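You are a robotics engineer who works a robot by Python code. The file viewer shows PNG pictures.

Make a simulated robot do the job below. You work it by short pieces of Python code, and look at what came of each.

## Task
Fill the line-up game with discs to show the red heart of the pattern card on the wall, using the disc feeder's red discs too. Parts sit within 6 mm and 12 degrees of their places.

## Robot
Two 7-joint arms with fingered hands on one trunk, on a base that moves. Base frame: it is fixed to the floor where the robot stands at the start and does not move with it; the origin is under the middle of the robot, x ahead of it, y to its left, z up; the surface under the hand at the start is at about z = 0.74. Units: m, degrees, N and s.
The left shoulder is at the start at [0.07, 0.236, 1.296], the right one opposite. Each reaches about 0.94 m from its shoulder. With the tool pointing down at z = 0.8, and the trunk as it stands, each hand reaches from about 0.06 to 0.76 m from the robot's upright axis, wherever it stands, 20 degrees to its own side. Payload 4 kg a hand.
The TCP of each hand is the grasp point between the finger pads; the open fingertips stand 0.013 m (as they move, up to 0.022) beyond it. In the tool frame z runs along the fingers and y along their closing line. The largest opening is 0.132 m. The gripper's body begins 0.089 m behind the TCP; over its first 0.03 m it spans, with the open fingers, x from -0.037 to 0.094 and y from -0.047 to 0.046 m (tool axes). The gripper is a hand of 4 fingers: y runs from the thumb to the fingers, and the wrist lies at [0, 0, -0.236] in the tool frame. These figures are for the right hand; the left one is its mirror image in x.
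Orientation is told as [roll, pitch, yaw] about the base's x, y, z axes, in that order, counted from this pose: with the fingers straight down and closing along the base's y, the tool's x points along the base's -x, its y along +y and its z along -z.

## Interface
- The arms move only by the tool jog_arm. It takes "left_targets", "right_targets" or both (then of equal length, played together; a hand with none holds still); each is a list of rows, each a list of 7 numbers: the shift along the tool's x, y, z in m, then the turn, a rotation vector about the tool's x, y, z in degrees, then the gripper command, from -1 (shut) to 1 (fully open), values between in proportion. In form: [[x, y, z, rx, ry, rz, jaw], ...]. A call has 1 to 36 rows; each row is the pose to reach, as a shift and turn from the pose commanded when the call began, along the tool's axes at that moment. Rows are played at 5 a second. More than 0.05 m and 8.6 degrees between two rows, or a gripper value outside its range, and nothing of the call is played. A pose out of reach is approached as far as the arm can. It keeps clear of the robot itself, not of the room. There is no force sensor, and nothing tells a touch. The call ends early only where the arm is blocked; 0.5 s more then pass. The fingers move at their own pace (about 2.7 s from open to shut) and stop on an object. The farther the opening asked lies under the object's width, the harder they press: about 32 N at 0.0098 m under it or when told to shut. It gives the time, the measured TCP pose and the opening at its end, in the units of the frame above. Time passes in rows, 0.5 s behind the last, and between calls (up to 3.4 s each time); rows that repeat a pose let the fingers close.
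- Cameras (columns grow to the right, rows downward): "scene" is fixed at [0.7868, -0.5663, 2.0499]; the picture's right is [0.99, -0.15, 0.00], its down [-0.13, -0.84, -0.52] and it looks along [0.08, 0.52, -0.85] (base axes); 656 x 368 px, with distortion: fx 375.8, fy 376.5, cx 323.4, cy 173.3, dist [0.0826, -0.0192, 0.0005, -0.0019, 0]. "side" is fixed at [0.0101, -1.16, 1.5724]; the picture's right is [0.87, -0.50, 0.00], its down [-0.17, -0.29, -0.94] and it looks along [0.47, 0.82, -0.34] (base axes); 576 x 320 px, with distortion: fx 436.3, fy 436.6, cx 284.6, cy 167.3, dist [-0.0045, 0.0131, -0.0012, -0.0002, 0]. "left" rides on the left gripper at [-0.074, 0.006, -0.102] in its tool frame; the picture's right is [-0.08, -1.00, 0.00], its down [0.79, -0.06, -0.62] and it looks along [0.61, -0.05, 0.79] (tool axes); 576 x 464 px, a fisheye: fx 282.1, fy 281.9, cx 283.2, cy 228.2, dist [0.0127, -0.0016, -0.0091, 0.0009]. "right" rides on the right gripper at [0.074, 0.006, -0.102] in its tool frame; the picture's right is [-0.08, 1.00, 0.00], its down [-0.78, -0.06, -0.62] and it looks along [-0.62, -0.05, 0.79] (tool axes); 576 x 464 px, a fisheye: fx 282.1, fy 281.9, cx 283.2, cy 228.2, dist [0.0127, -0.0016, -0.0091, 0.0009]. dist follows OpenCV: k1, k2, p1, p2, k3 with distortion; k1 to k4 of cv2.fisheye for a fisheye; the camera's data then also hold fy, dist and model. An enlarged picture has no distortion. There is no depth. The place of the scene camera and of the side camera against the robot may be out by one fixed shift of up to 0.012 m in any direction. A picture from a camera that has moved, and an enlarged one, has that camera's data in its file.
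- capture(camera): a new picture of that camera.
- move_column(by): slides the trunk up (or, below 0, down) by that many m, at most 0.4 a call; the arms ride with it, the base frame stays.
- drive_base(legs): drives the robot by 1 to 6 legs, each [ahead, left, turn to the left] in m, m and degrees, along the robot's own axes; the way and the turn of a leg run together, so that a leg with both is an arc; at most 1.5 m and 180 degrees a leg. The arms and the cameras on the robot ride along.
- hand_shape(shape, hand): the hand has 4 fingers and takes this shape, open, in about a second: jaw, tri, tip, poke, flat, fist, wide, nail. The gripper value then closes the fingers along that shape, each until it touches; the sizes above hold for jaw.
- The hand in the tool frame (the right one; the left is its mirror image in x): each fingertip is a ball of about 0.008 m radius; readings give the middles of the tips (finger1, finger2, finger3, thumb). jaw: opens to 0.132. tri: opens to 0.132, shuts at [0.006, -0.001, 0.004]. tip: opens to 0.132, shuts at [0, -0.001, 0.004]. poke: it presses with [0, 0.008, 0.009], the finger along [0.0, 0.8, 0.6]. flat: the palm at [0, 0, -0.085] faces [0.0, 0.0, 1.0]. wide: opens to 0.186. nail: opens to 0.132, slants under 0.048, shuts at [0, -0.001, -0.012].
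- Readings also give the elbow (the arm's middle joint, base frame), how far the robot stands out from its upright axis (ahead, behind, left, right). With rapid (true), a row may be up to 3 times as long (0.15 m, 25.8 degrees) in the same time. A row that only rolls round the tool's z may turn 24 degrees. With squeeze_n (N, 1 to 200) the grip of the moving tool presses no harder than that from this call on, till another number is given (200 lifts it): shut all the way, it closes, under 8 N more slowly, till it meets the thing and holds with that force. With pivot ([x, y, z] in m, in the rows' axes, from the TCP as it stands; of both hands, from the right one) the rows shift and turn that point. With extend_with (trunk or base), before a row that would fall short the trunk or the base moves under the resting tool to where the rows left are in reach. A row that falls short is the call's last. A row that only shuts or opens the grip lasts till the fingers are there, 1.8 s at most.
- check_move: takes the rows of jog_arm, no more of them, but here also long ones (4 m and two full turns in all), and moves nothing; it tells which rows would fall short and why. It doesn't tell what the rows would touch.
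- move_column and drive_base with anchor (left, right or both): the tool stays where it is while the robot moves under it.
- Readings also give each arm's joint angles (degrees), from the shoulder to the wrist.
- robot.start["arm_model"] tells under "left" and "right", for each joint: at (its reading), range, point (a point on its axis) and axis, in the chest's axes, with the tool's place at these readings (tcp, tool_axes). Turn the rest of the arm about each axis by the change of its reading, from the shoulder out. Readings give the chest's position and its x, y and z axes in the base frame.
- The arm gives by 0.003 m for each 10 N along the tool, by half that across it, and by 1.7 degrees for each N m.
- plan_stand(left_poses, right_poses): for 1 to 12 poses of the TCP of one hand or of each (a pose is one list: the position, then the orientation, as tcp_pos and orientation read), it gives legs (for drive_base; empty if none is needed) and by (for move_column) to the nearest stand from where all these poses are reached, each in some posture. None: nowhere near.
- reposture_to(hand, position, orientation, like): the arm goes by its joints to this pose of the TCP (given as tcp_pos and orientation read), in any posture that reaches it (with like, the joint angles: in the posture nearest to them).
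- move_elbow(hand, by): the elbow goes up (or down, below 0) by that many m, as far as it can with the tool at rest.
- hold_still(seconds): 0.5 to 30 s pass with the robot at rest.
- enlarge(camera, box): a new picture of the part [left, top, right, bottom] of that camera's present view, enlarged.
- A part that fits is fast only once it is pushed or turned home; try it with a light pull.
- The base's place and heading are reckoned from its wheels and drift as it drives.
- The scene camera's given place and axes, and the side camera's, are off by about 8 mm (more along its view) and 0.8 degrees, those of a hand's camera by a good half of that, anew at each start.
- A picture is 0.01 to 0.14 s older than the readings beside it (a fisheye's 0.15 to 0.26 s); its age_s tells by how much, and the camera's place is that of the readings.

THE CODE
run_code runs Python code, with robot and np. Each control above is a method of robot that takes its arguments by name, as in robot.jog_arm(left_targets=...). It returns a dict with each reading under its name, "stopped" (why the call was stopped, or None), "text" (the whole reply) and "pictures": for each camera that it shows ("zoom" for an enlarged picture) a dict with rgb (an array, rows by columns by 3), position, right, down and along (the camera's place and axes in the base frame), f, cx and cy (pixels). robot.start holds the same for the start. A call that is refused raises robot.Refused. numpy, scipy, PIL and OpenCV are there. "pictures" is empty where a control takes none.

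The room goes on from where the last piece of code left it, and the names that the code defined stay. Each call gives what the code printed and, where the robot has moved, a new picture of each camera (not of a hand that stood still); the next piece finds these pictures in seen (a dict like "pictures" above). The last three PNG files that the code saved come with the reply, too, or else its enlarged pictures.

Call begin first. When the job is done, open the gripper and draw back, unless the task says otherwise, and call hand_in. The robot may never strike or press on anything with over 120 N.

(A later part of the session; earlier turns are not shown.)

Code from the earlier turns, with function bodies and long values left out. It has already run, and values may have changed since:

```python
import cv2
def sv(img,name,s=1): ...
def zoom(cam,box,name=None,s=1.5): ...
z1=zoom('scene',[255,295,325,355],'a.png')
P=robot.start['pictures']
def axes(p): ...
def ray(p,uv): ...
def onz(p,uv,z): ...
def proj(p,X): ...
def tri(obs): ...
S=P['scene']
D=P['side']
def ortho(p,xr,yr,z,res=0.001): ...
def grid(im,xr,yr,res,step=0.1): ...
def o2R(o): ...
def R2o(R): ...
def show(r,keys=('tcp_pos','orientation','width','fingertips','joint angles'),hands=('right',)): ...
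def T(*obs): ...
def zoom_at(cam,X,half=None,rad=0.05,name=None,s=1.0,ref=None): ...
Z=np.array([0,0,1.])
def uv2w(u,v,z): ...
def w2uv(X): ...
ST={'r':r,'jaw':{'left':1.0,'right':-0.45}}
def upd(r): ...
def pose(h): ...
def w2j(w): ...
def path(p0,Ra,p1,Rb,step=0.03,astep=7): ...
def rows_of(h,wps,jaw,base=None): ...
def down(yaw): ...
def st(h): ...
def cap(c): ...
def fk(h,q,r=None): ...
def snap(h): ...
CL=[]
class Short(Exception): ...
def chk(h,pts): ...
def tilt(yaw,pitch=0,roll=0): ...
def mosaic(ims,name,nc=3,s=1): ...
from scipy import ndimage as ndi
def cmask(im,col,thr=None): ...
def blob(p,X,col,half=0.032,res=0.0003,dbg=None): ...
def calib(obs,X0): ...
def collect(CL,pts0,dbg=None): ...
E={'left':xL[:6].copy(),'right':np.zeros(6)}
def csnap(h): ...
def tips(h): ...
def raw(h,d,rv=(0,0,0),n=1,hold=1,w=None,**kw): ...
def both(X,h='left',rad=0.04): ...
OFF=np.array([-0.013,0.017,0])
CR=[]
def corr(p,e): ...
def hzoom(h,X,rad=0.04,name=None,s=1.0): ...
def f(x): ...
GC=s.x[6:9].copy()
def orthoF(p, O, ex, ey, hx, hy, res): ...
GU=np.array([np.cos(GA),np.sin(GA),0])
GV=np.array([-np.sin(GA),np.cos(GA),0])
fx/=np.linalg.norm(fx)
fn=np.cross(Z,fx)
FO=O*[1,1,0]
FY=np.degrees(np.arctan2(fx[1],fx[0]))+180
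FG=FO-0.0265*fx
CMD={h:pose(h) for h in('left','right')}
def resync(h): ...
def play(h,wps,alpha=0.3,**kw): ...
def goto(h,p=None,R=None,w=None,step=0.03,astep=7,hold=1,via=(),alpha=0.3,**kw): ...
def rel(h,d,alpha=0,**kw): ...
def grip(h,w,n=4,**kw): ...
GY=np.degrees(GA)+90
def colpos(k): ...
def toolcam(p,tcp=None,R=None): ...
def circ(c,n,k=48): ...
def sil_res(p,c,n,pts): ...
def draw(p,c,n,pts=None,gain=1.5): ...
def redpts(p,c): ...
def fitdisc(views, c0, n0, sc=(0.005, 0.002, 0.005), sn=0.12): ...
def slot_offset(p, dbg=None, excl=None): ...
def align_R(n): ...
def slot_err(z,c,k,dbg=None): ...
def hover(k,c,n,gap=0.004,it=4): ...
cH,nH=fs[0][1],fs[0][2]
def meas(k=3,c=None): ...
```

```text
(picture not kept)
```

```python
def orthn(A): u_,_,v_=np.linalg.svd(A); return u_@v_
MT={'right':np.array([0.0742,0.0058,-0.102]),'left':np.array([-0.0742,0.0058,-0.102])}
MA={h:orthn(np.mean([c['R'].T@axes(c) for c in C],0)) for h,C in(('right',CR),('left',CL))}
print(MA)
def fuse(h,p,usecmd=True):
    tp,Rp=pose(h); Rc=orthn(axes(p))@MA[h].T; tc=np.array(p['position'])-Rc@MT[h]
    pc,Rcm=CMD[h]; R=orthn(Rp+Rc); t=(tp+tc)/2
    if usecmd and np.linalg.norm(pc-t)<0.003: t=(2*t+pc)/3
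    q=dict(p); q['tcp'],q['R']=t,R; q['position']=t+R@MT[h]; q['right'],q['down'],q['along']=(R@MA[h]).T; q['hand']=h
    return corr(q,E[h])
def csnap(h): return fuse(h,cap(h))
def hzoom(h,X,rad=0.04,name=None,s=1.0):
    p=dict(P[h]); tp,Rp=pose(h); p['position']=tp+Rp@(MT[h]+E[h][:3]); p['right'],p['down'],p['along']=(Rp@MA[h]).T
    return fuse(h,zoom_at(h,X,rad=rad,name=name,s=s,ref=p))
z=hzoom('right',pose('right')[0]-Z*0.02,0.055); zt=toolcam(z); pts=redpts(zt,cH); fs=fitdisc([(zt,pts,1e-5)],cH,nH); print([f_[:3] for f_ in fs]); cH,nH=fs[0][1:3]
for rep in range(1):
    print('up');rel('right',Z*0.02); meas()
    for i in range(5):
        rel('right',-Z*0.004); meas()
print('lateral')
for d in [-1,-1,-1,1,1,1]:
    rel('right',GU*0.001*d); meas()
sv(draw(zt,cH,nH,pts),'a.png',1.5)
```

```text
{'right': array([[-0.077 , -0.7844, -0.6155],
       [ 0.997 , -0.0601, -0.048 ],
       [ 0.0007, -0.6174,  0.7867]]), 'left': array([[-0.0771,  0.7853,  0.6143],
       [-0.997 , -0.0606, -0.0476],
       [-0.0001, -0.6161,  0.7876]])}
[(np.float64(5.473660590092559), array([0.0045, 0.0002, 0.0196]), array([0.0393, 0.9991, 0.0167])), (np.float64(5.473665156672522), array([0.0045, 0.0002, 0.0196]), array([0.0393, 0.9991, 0.0167])), (np.float64(5.68918053682332), array([ 0.0045, -0.0006,  0.0195]), array([-0.0083,  0.9984,  0.0553])), (np.float64(5.68918053824597), array([ 0.0045, -0.0006,  0.0195]), array([-0.0083,  0.9984,  0.0553])), (np.float64(5.689180539886728), array([ 0.0045, -0.0006,  0.0195]), array([-0.0083,  0.9984,  0.0553]))]
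up
  err [-0.1422  3.2096 25.32  ] slot 0.5 tcp-cmd [-0.2962 -0.0729  0.241 ] cmd [ 0.7572 -0.4864  0.9823]
  err [ 0.3597  2.9997 21.36  ] slot 0.7 tcp-cmd [ 0.4006 -0.2887  0.2834] cmd [ 0.7572 -0.4864  0.9783]
  err [ 0.4842  2.5874 16.9774] slot 0.1 tcp-cmd [-0.1079 -0.7096 -0.0969] cmd [ 0.7572 -0.4864  0.9743]
  err [ 0.7613  3.1536 13.809 ] slot 0.5 tcp-cmd [ 0.5856 -0.1394  0.7343] cmd [ 0.7572 -0.4864  0.9703]
  err [0.7563 3.3969 9.1556] slot -0.1 tcp-cmd [-0.0009  0.0948  0.0825] cmd [ 0.7572 -0.4864  0.9663]
  err [0.8414 3.3883 5.5575] slot 0.5 tcp-cmd [0.6801 0.0726 0.4885] cmd [ 0.7572 -0.4864  0.9623]
lateral
  err [0.3338 3.5319 5.3458] slot 0.1 tcp-cmd [0.742  0.2676 0.2648] cmd [ 0.7562 -0.4864  0.9623]
  err [-0.5468  2.8721  5.5573] slot -0.9 tcp-cmd [-0.1545 -0.4136  0.48  ] cmd [ 0.7552 -0.4864  0.9623]
  err [-1.3054  3.6666  5.1963] slot -1.4 tcp-cmd [-0.4214  0.3948  0.1158] cmd [ 0.7542 -0.4864  0.9623]
  err [-1.6198  2.8342  6.0426] slot -0.2 tcp-cmd [-0.5073 -0.4601  0.968 ] cmd [ 0.7552 -0.4864  0.9623]
  err [-0.8453  3.7556  5.118 ] slot 0.5 tcp-cmd [0.0062 0.4757 0.0391] cmd [ 0.7562 -0.4864  0.9623]
  err [0.3601 3.013  6.3205] slot -0.2 tcp-cmd [-0.4808 -0.2688  1.2432] cmd [ 0.7572 -0.4864  0.9623]
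at 155 s; pictures: scene, side, a.png
```

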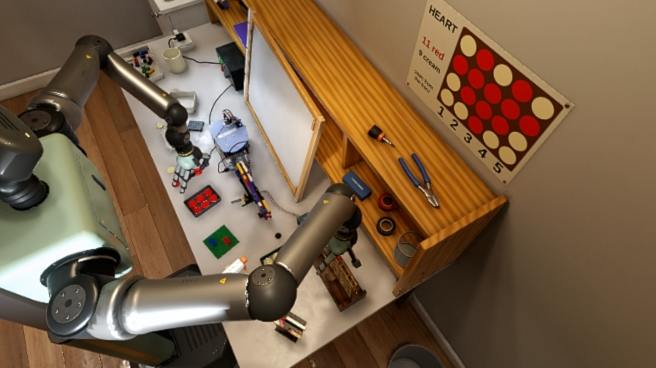

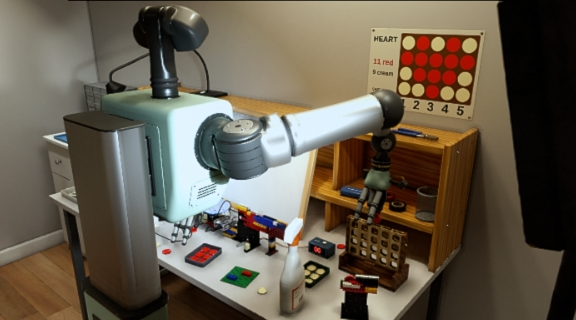

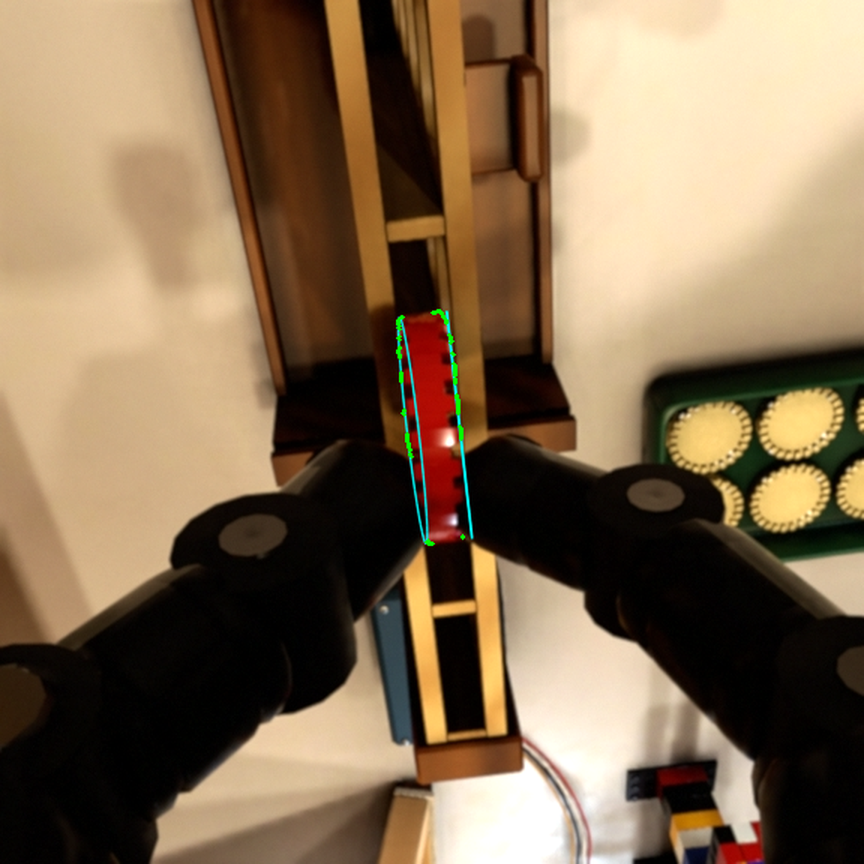

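```python
DR=0.0157;DH=0.0034
z=hzoom('right',pose('right')[0]-Z*0.02,0.055); zt=toolcam(z); pts=redpts(zt,cH); fs=fitdisc([(zt,pts,1e-5)],np.array([0.006,-0.0004,0.015]),[0,1,0],sc=(0.002,0.001,0.002)); print([f_[:3] for f_ in fs])
cH=np.array([0.006,-0.0002,0.017]);nH=np.array([0.015,0.999,0.036])
z,e=hover(3,cH,nH,gap=0.004)
ims=[];ims2=[]
def sidez(X,rad=0.035): return np.clip(zoom_at('side',np.array(X)-OFF,rad=rad,ref=D)['rgb']*1.5,0,255)
for dz in [0.003,0.002,0.002]:
    rel('right',-Z*dz,step=0.002); z,e=meas(); ims.append(draw(toolcam(z),cH,nH)[150:420,190:390]); ims2.append(sidez(colpos(3)+Z*0.005))
mosaic(ims,'a.png',3,2);mosaic(ims2,'b.png',3,1)
```

```text
[(np.float64(10.538611918908734), array([ 0.0051, -0.0001,  0.0186]), array([0.0293, 0.999 , 0.034 ])), (np.float64(10.551368174254355), array([ 0.0052, -0.0001,  0.0185]), array([0.0283, 0.9989, 0.0367])), (np.float64(10.73381587542538), array([ 0.0051, -0.    ,  0.0187]), array([0.0276, 0.9993, 0.0255])), (np.float64(10.936900105519735), array([0.0054, 0.0003, 0.0181]), array([0.056 , 0.998 , 0.0284])), (np.float64(12.467637131417012), array([ 0.0052, -0.0008,  0.0183]), array([-0.0254,  0.9985,  0.0477]))]
  err u,v,gap [-0.0009  0.      0.0045] slot [0.0008 0.0013] 15
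  err u,v,gap [ 0.0005 -0.0004  0.0044] slot [-0.0004 -0.0056] 16
  err u,v,gap [ 0.0006 -0.0002  0.0045] slot [-0.0006 -0.0049] 18
  err u,v,gap [0.0006 0.0002 0.0047] slot [-0.0012 -0.0057] 18
  err [0.0762 0.0244 1.1066] slot -0.9 tcp-cmd [-0.2748 -0.2697 -0.1601] cmd [ 0.755  -0.4878  0.9556]
  err [-0.2563 -0.3944 -1.4444] slot 0.1 tcp-cmd [ 0.3532 -0.6789 -0.7133] cmd [ 0.755  -0.4878  0.9536]
  err [-0.6319  0.6716 -2.1783] slot -0.1 tcp-cmd [-0.2346  0.3851  0.5529] cmd [ 0.755  -0.4878  0.9516]
at 159 s; pictures: scene, right, side, a.png, b.png
```

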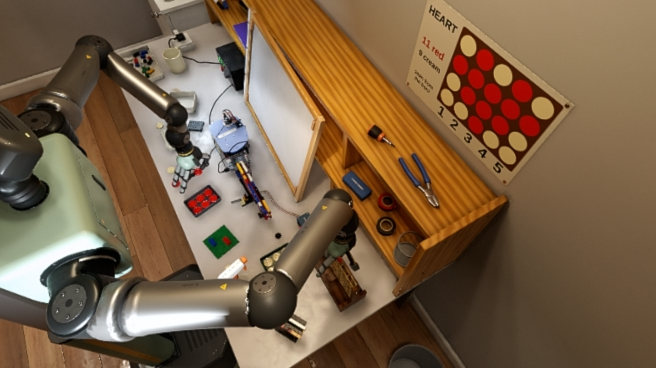

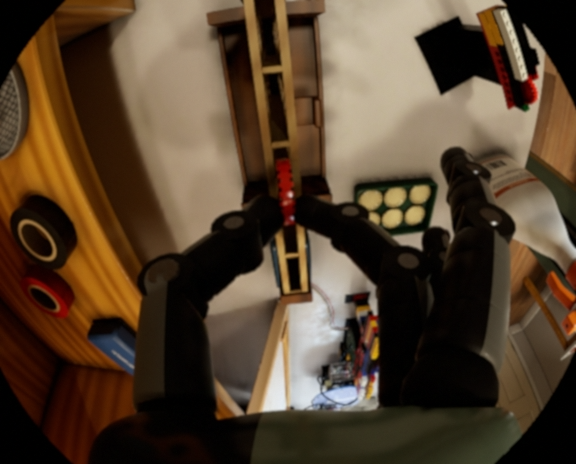

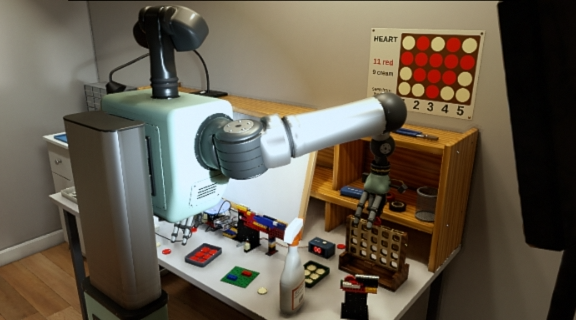

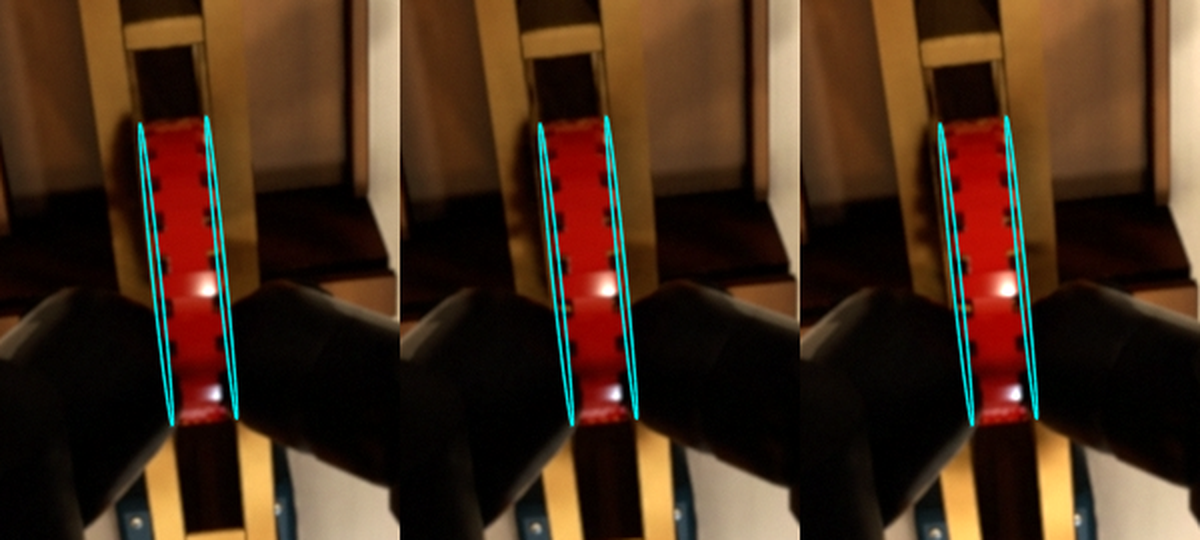

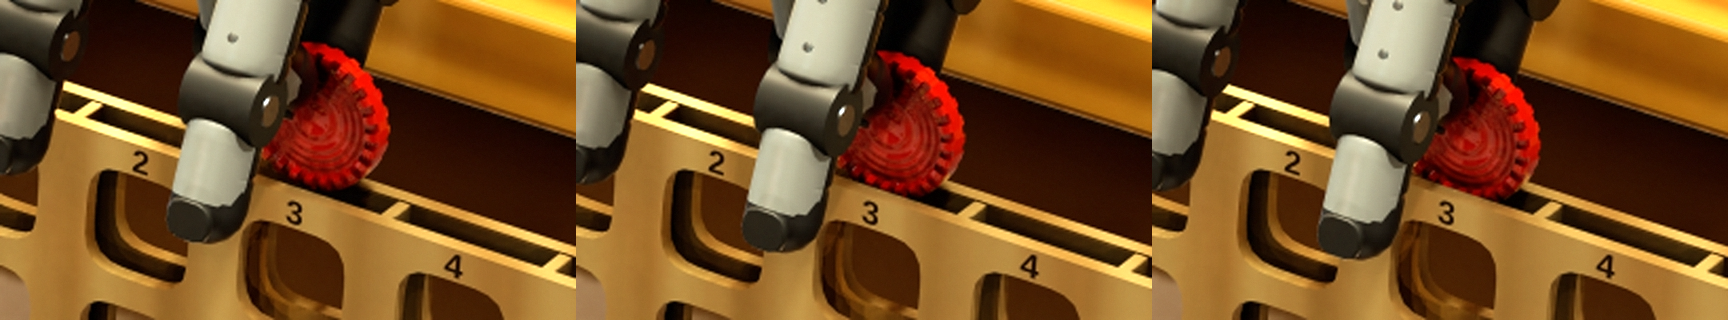

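```python
ims=[];ims2=[]
rel('right',-Z*0.004+GU*0.0004,step=0.002); z,e=meas()
rel('right',-Z*0.004,step=0.002); z,e=meas(); ims.append(draw(toolcam(z),cH,nH)[150:420,190:390]); ims2.append(sidez(colpos(3)+Z*0.005))
pts=redpts(toolcam(z),cH); rs=sil_res(toolcam(z),cH,nH,pts); print('in-hand rms',np.sqrt(np.mean(rs**2)))
if np.sqrt(np.mean(rs**2))<0.0008:
    grip('right',0.024,n=3); rel('right',Z*0.04,step=0.015)
    ims2.append(sidez(GC-Z*0.07,0.1))
mosaic(ims,'a.png',1,2);mosaic(ims2,'b.png',2,1.4)
```

```text
err [ 0.3069  0.9305 -6.5288] slot -0.2 tcp-cmd [0.2841 0.6095 0.2156] cmd [ 0.7554 -0.4878  0.9476]
  err [  0.1402   0.7138 -10.4163] slot -0.5 tcp-cmd [-0.2271  0.4167  0.3194] cmd [ 0.7554 -0.4878  0.9436]
in-hand rms 0.00027497445521071985
at 164 s; pictures: scene, right, side, a.png, b.png
```

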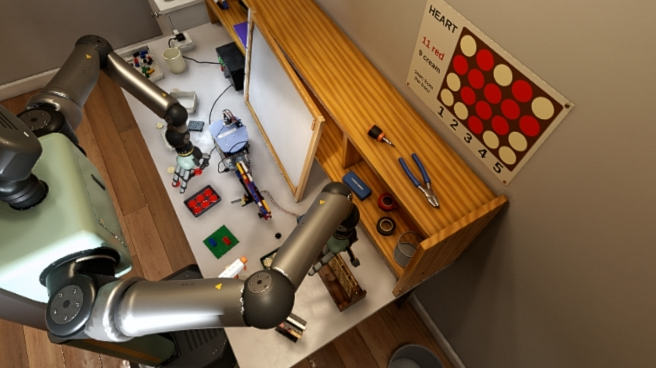

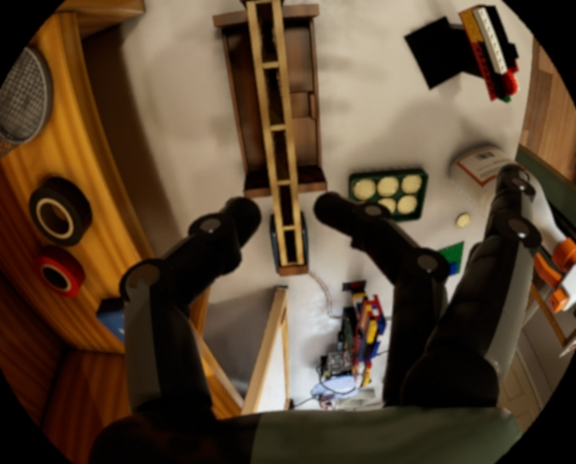

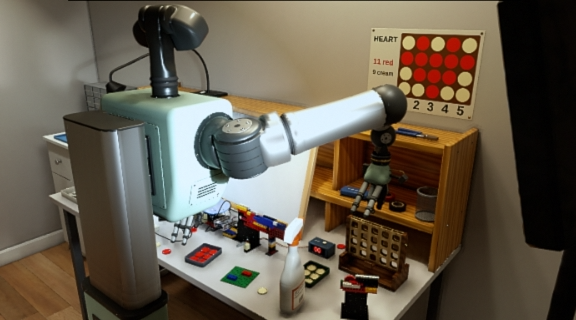

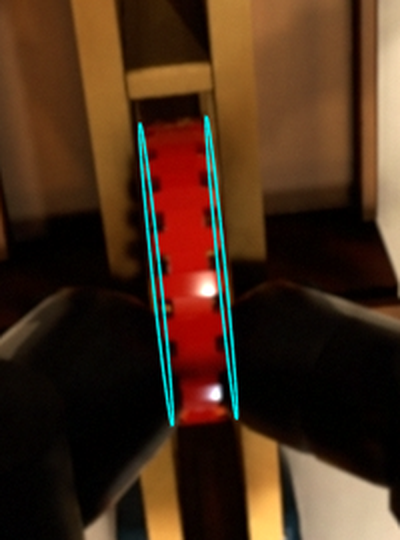

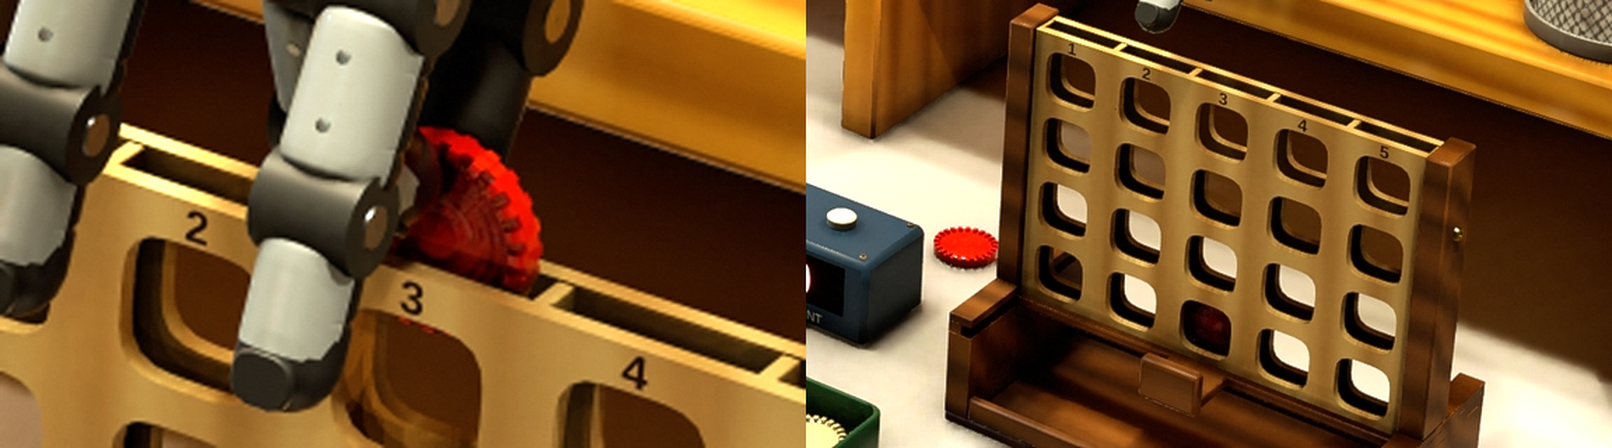

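```python
BOARD={1:'',2:'',3:'r',4:'',5:''}; WANT={1:'ccrc',2:'crrr',3:'rrrc',4:'crrr',5:'ccrc'}
f4=zoom('side',[335,268,385,300]); sv(np.clip(f4['rgb']*1.6,0,255),'a.png',1.5)
goto('right',FG+Z*0.94,down(FY),w=0.018,via=[(uv2w(0.65,-0.53,0.985),down(130))],hold=2)
f5=hzoom('right',FO+Z*0.86,0.05); 
im=orthoF(f5,FO+Z*0.858,fx,fn,0.06,0.025,0.0001); cv2.line(im,(0,250),(1200,250),(0,255,255),1); sv(im,'b.png')
```

```text
at 167 s; pictures: scene, right, side, a.png, b.png
```

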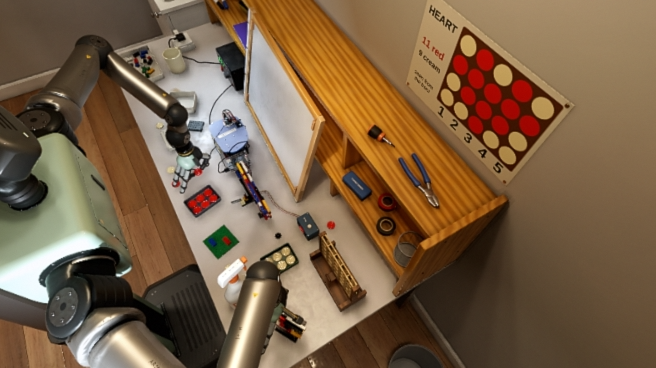

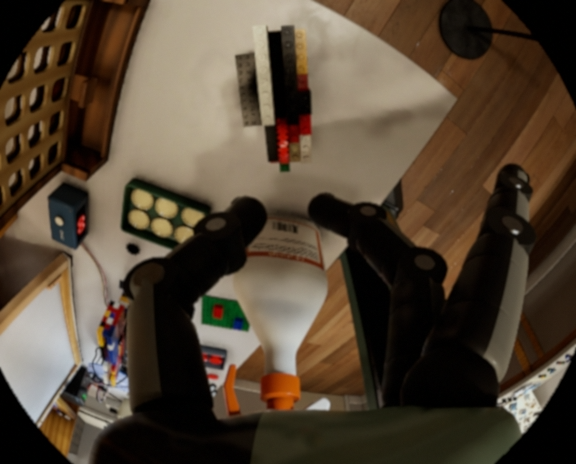

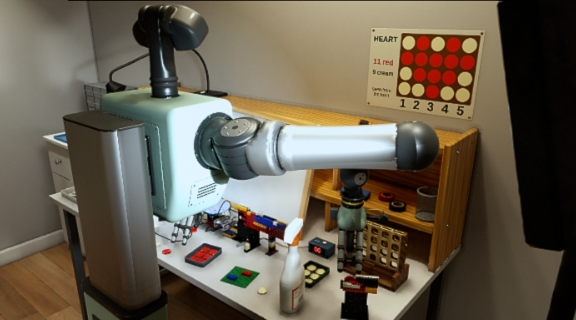

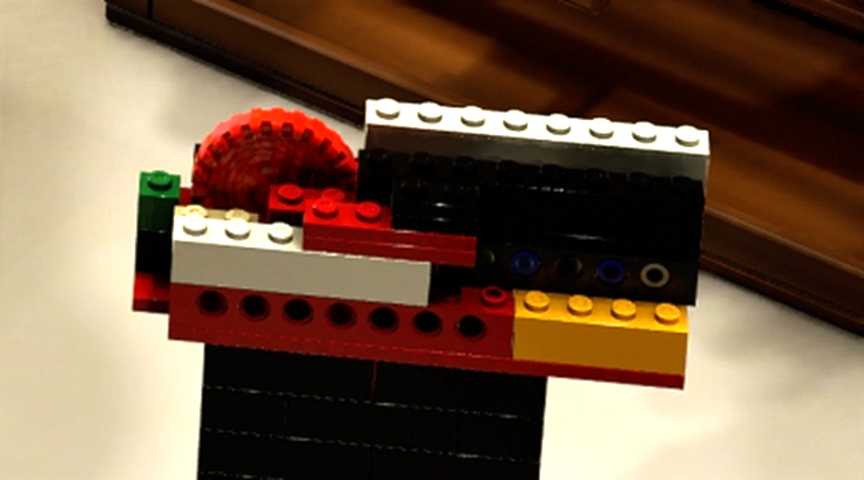

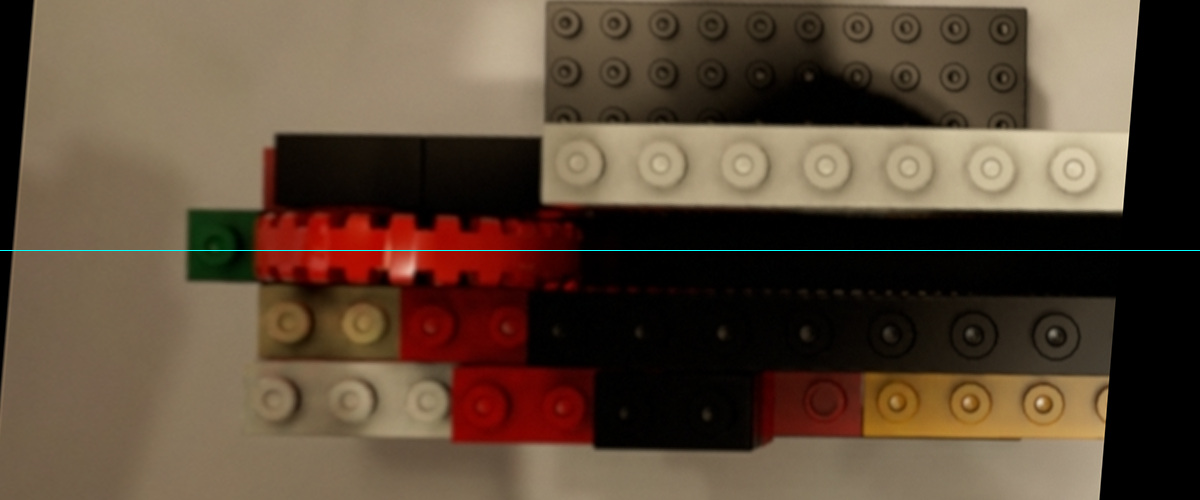

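```python
FG2=FO-0.0255*fx-0.0003*fn
goto('right',FG2+Z*0.885,step=0.015,hold=1)
goto('right',FG2+Z*0.869,step=0.005,hold=1); st('right')
ims2=[np.clip(hzoom('right',FG2+Z*0.866,0.035)['rgb']*1.5,0,255)]
r=grip('right',0.0,squeeze_n=6); print(r['right_width'])
rel('right',Z*0.03,step=0.005); ims2.append(np.clip(hzoom('right',FG2+Z*0.88,0.035)['rgb']*1.5,0,255))
rel('right',Z*0.07,step=0.02)
goto('right',colpos(3)+Z*0.05,down(GY),via=[(uv2w(0.66,-0.5,0.98),down(GY))],hold=2)
z=hzoom('right',pose('right')[0]-Z*0.02,0.055); zt=toolcam(z); c0=np.array([0.006,-0.0004,0.016]); pts=redpts(zt,c0); fs=fitdisc([(zt,pts,1e-5)],c0,[0.02,1,0.035],sc=(0.002,0.001,0.002)); print([f_[:3] for f_ in fs])
ims2.append(draw(zt,fs[0][1],fs[0][2],pts)); mosaic(ims2,'a.png',3,1)
```

```text
right t 170.0 pos [0.6843, -0.3056, 0.8692] uv [ 0.5247 -0.5351  0.8692] ori [0.0, 0.2, 142.7] w 0.0186 q [103.4, 68.9, -127.8, 126.2, -66.5, -10.9, -67.4] elb [ 0.3751 -0.7455  1.3005]
0.0039
[(np.float64(19.646546459625434), array([ 0.0077, -0.0002,  0.0165]), array([0.0237, 0.9948, 0.0989])), (np.float64(19.646546830753177), array([ 0.0077, -0.0002,  0.0165]), array([0.0237, 0.9948, 0.0989])), (np.float64(20.19844821700439), array([0.0081, 0.0003, 0.016 ]), array([0.0651, 0.9934, 0.0945])), (np.float64(21.114402675756082), array([0.0077, 0.0007, 0.0166]), array([0.0819, 0.9966, 0.0042])), (np.float64(22.738175931994107), array([0.0082, 0.0013, 0.0162]), array([0.1321, 0.9891, 0.0655]))]
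at 178 s; pictures: scene, right, side, a.png
```

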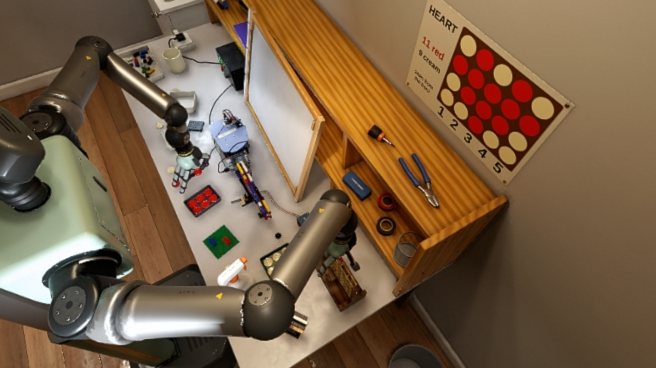

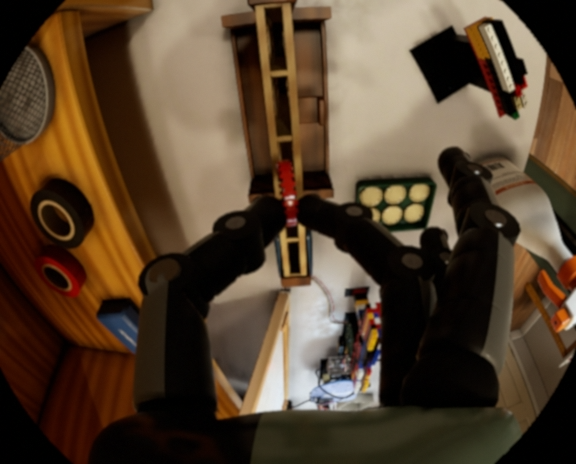

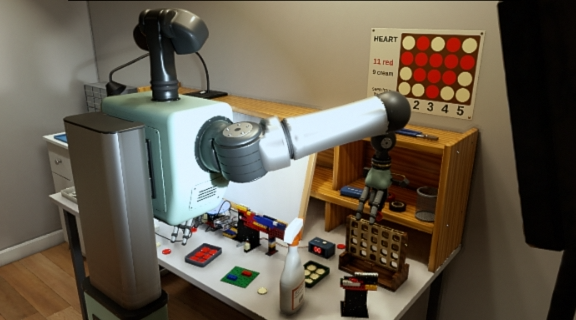

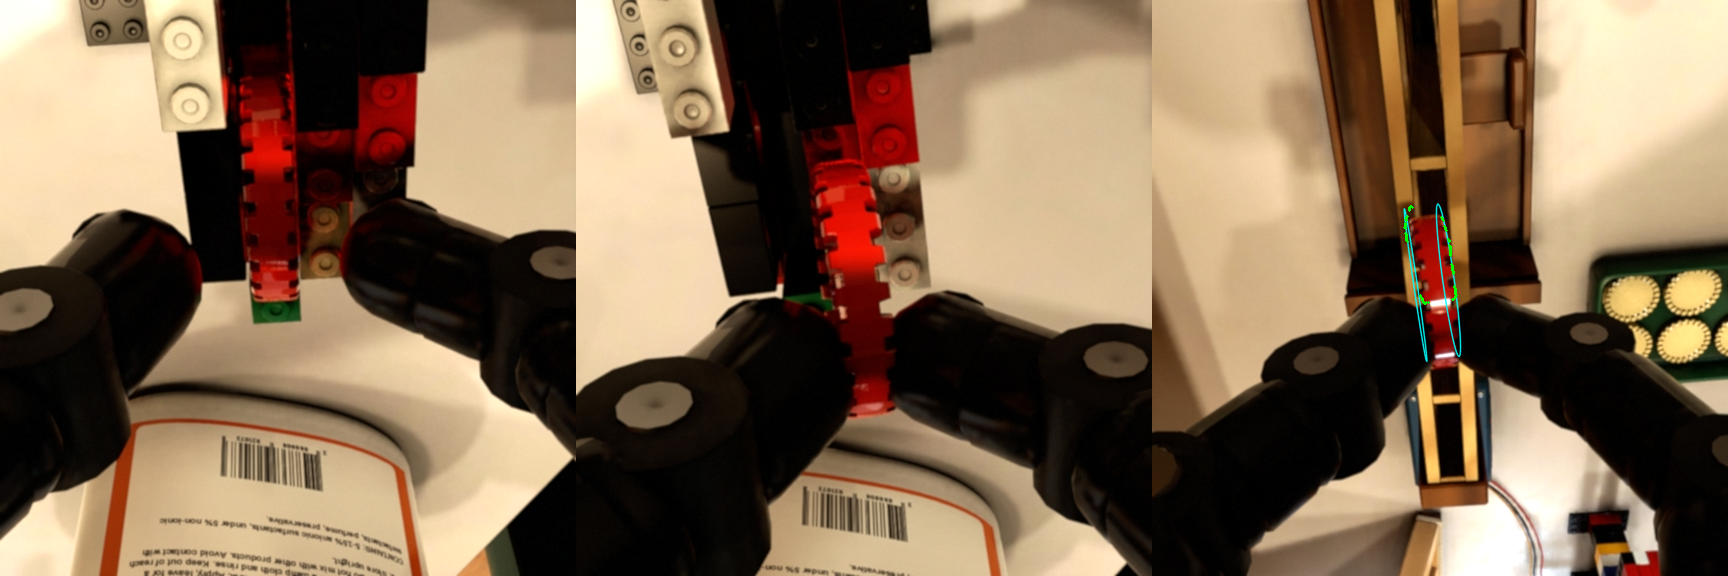

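```python
f6=zoom_at('scene',[0.72,-0.33,0.82],rad=0.1,ref=S); 
ims=[cv2.resize(z1['rgb'],(656,373)),zoom('scene',[255,295,325,355])['rgb']]; mosaic(ims,'a.png',2,1)
goto('right',uv2w(0.655,-0.50,0.975),hold=2)
def inhand_pic(): 
    p,R=pose('right'); return toolcam(hzoom('right',p+R@np.array([0.004,0,0.014]),0.026))
zt=inhand_pic(); sv(np.clip(zt['rgb']*1.5,0,255),'b.png',1.5); print(zt['f'])
```

```text
1407.6
at 179 s; pictures: scene, right, side, a.png, b.png
```

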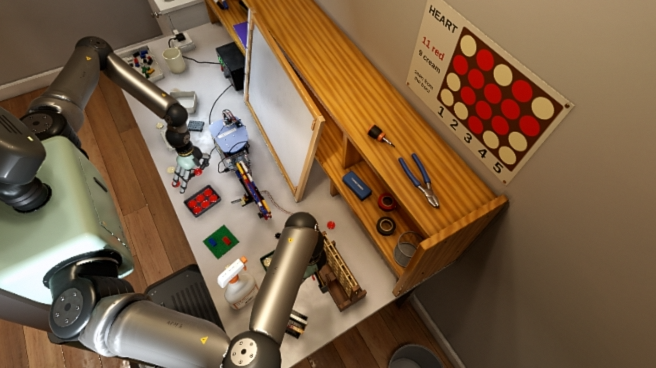

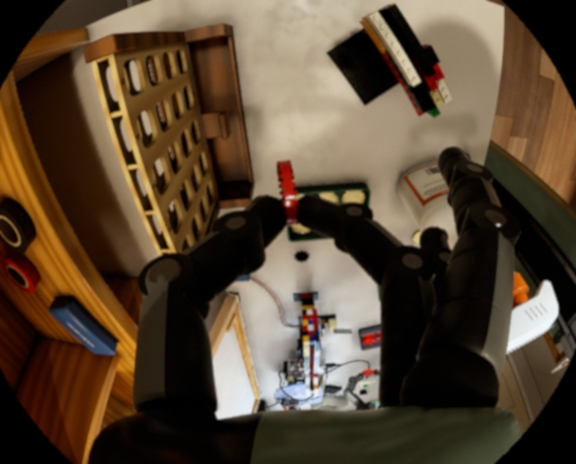

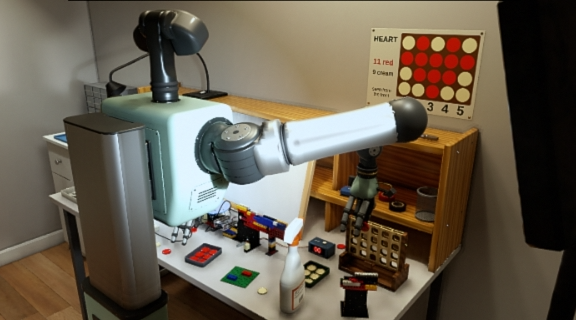

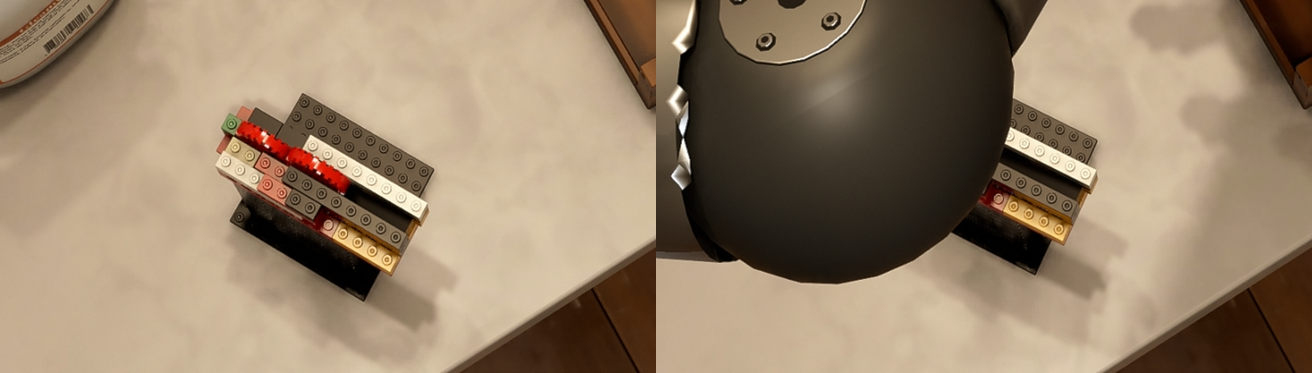

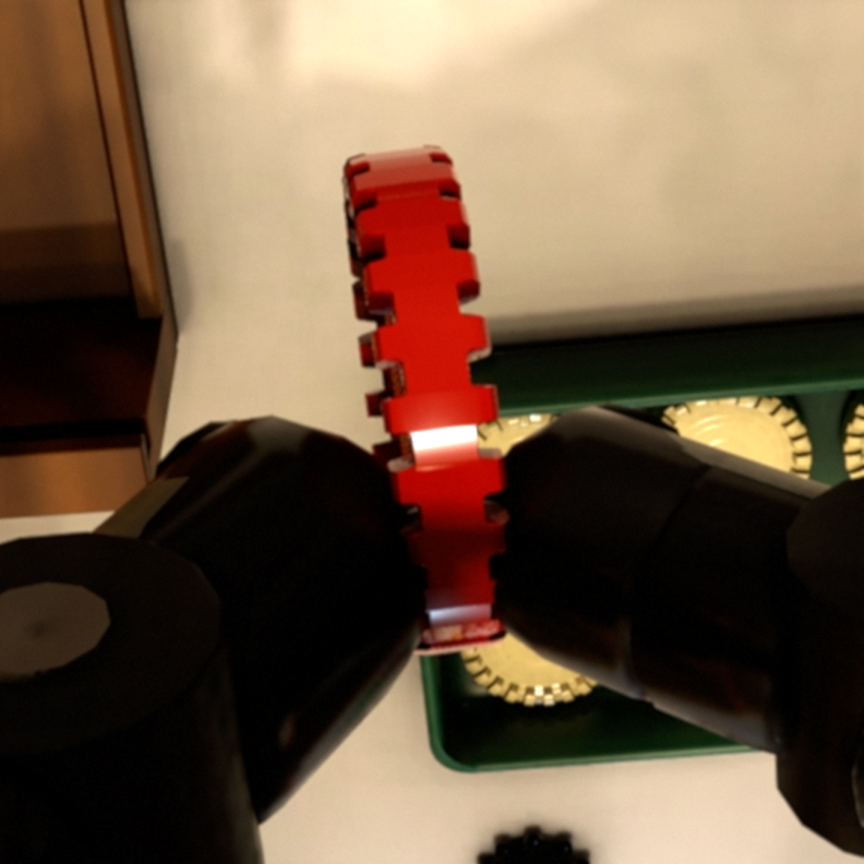

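```python
def hullpts(k,f,p,c,tolpx=1.2,rmax=0.024,darkthr=24):
    uv=proj(p,c); sc=p['f']/np.linalg.norm(c-p['position'])
    yy,xx=np.mgrid[:k.shape[0],:k.shape[1]]; k=k&(np.hypot(xx-uv[0],yy-uv[1])<rmax*sc)
    k=ndi.binary_opening(k,iterations=2)
    L,n=ndi.label(ndi.binary_dilation(k,iterations=int(0.0012*sc)+1)); kk=k&(L==(np.argmax(np.bincount(L.ravel())[1:])+1))
    cn=np.vstack(cv2.findContours(kk.astype(np.uint8),cv2.RETR_EXTERNAL,cv2.CHAIN_APPROX_NONE)[0]); hull=cv2.convexHull(cn)
    pts=np.array([q[0] for q in cn if cv2.pointPolygonTest(hull,(float(q[0][0]),float(q[0][1])),True)<tolpx],float)
    dark=ndi.binary_dilation(ndi.binary_opening(f.max(2)<darkthr,iterations=int(0.002*sc)),iterations=int(0.0012*sc))
    return np.array([q for q in pts if not dark[int(q[1]),int(q[0])]])
def redpts(p,c,**kw):
    f=cv2.GaussianBlur(np.asarray(p['rgb']).astype(np.float32),(0,0),0.8)
    k=((f[...,0]-1.75*np.maximum(f[...,1],f[...,2]))>0)&(f[...,0]>30)
    return hullpts(k,f,p,c,**kw)
pts=redpts(zt,c0); fs=fitdisc([(zt,pts,1e-5)],c0,[0.02,1,0.035],sc=(0.002,0.001,0.002))
def vis_side(p,c,n): v=p['position']-c; return np.degrees(np.arcsin(n@v/np.linalg.norm(v)))
for f_ in fs: print(f_[:3],vis_side(zt,f_[1],f_[2]),'bottom y',f_[1][1]-DR*f_[2][2])
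cand=[f_ for f_ in fs if vis_side(zt,f_[1],f_[2])<0]
mosaic([draw(zt,f_[1],f_[2],pts) for f_ in (fs[0],fs[-1])],'a.png',2,1.3)
```

```text
(np.float64(6.8877678144210055), array([0.0036, 0.0002, 0.0194]), array([0.0301, 0.9958, 0.0869])) -2.181853147716798 bottom y -0.0011245884929424444
(np.float64(6.887787558835093), array([0.0036, 0.0002, 0.0194]), array([0.0301, 0.9958, 0.087 ])) -2.182729968342737 bottom y -0.00112490900168164
(np.float64(6.887802171131747), array([0.0036, 0.0002, 0.0194]), array([0.0301, 0.9958, 0.087 ])) -2.1831511727593322 bottom y -0.0011250314293940109
(np.float64(6.887805127107069), array([0.0036, 0.0002, 0.0194]), array([0.0301, 0.9958, 0.087 ])) -2.183229719816542 bottom y -0.0011250561029524362
(np.float64(8.426343604179278), array([0.0038, 0.0012, 0.0193]), array([0.0958, 0.9949, 0.0303])) 2.1376194141869913 bottom y 0.0007128730307673591
at 179 s; pictures: a.png
```

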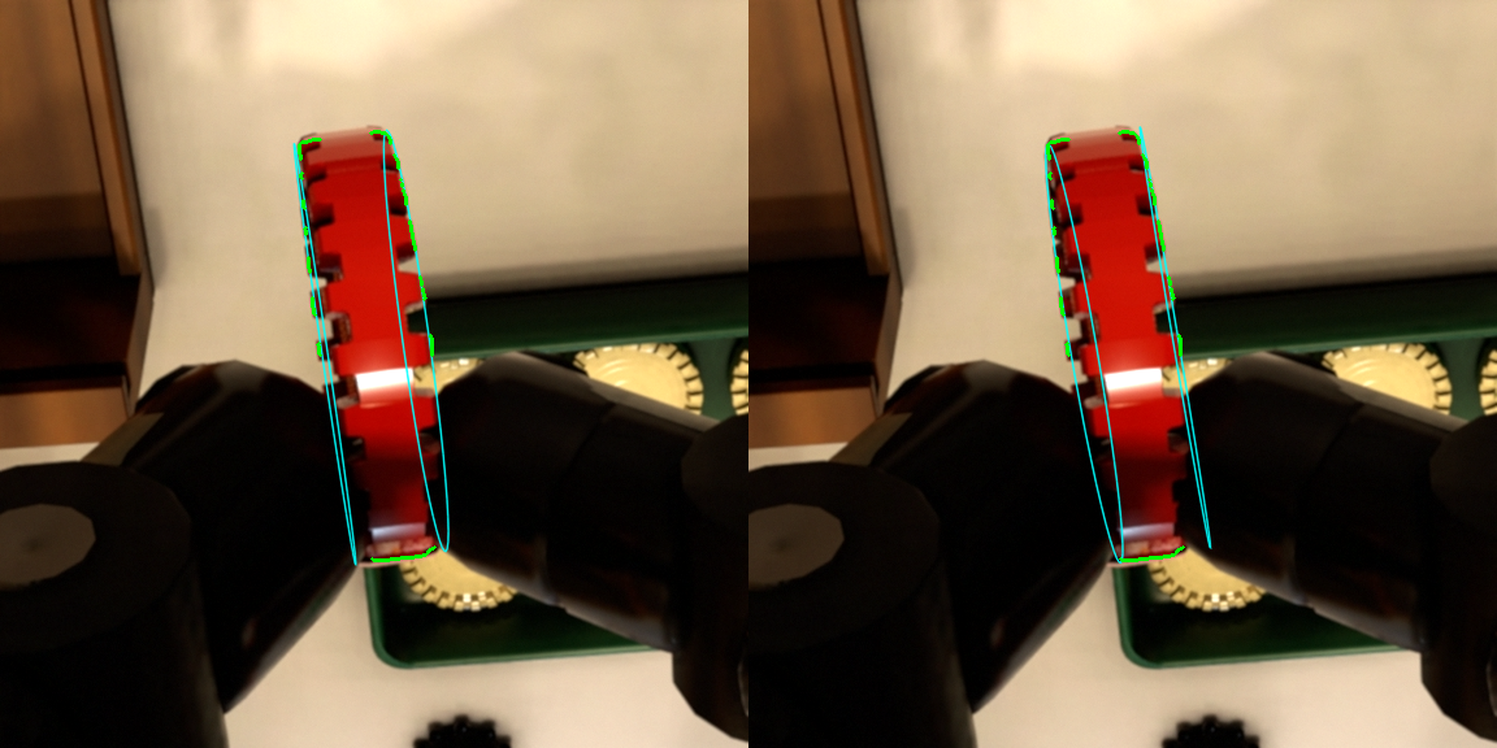

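```python
DR=0.0154
def rimstrip(zt,c,n):
    # the rim as seen by the camera, resampled on a plane through the disc's centre, square to the view
    v=c-zt['position']; v/=np.linalg.norm(v); ex=n-v*(n@v); ex/=np.linalg.norm(ex); ey=np.cross(ex,v)
    return orthoF(zt,c,ex,ey,0.010,0.024,0.0001)
def inshift(a,b):
    # shift (mm) of the disc between two strips
    fa=cv2.GaussianBlur(a.astype(np.float32),(0,0),1.2);fb=cv2.GaussianBlur(b.astype(np.float32),(0,0),1.2)
    fa=np.log(fa+10);fb=np.log(fb+10); fa-=cv2.GaussianBlur(fa,(0,0),9); fb-=cv2.GaussianBlur(fb,(0,0),9)
    t=fa[90:390,68:132]; m=cv2.matchTemplate(fb[40:440,38:162],t,cv2.TM_CCOEFF_NORMED); i=np.unravel_index(np.argmax(m),m.shape)
    return (i[1]-30)*0.1,(i[0]-50)*0.1,float(m.max())
def look(k,c):
    z=hzoom('right',pose('right')[0]-Z*0.02,0.055); e,co,ng=slot_err(z,c,k); return z,e
def hover(k,c,n,gap=0.0045,bias=0):
    R=align_R(n); tg=colpos(k)+Z*(gap+DR)-R@c+GU*(bias+UB[0])
    goto('right',tg+Z*0.018,R,step=0.015,hold=1)
    goto('right',tg+Z*0.006,R,step=0.006,hold=1,alpha=0)
    for dz in (0.003,0.003):
        z,e=look(k,c); e[0]-=bias; print('  hover',np.round(e*1000,1),end='')
        rel('right',-GU*e[0]*0.9-GV*e[1]*0.3-Z*dz,step=0.003)
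    for i in range(3):
        z,e=look(k,c); e[0]-=bias; print('  hover',np.round(e*1000,1),end='')
        if abs(e[0])<0.00045: break
        if i<2: rel('right',-GU*e[0]*0.9,step=0.003)
    print(); return z,e
UB=[0.0]
def insert(k,c,n,bias=0,depth=0.009,release=True):
    z,e=hover(k,c,n,bias=bias); s0=rimstrip(inhand_pic(),c,n); lag0=z['tcp'][2]-CMD['right'][0][2]
    dep=-(CMD['right'][0]+CMD['right'][1]@c-colpos(k))[2]+DR
    strips=[s0];sd=[];ok=True
    for d in (0.0,0.004,depth):
        rel('right',-Z*(d-dep)-GU*np.clip(e[0],-0.001,0.001)*0.6,step=0.002); dep=d
        z,e=look(k,c); e[0]-=bias; lag=z['tcp'][2]-CMD['right'][0][2]; s=rimstrip(inhand_pic(),c,n); sh=inshift(s0,s); strips.append(s)
        print('  depth',d,'err',np.round(e*1000,1),'lag %.1f'%(lag*1000),'shift',np.round(sh,2))
        if d>0: sd.append(sidez(colpos(k)+Z*0.005))
        if lag>0.002 or abs(sh[1])>1.2 or abs(sh[0])>1.3 or sh[2]<0.3: ok=False; break
    if ok and release: letgo(k); sd.append(sidez(GC-Z*0.07,0.1))
    top=np.hstack([cv2.resize(np.clip(s*1.5,0,255).astype(np.uint8),(133,320)) for s in strips]+[np.asarray(s).astype(np.uint8) for s in sd]); sv(top,'ins.png')
    return ok
def letgo(k):
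    grip('right',0.024,n=3); rel('right',Z*0.04,step=0.015)
cH=np.array([0.0055,0.0003,0.0165]);nH=fs[0][2]
goto('right',colpos(3)+Z*0.06)
ok=insert(3,cH,nH,release=False); print(ok)
```

```text
hover [ 1.  -0.5  9.6]  hover [ 0.3 -0.3  6.9]  hover [-0.5  0.3  4.2]  hover [-0.5  0.4  4.2]  hover [0.8 0.8 3.6]
  depth 0.0 err [ 0.3  0.6 -0.4] lag -0.4 shift [0.   0.   0.97]
  depth 0.004 err [ 0.3  0.3 -4.3] lag -0.3 shift [0.   0.   0.91]
  depth 0.009 err [-0.5 -0.3 -9.5] lag -0.6 shift [0.   0.   0.87]
True
at 187 s; pictures: scene, right, side, ins.png
```

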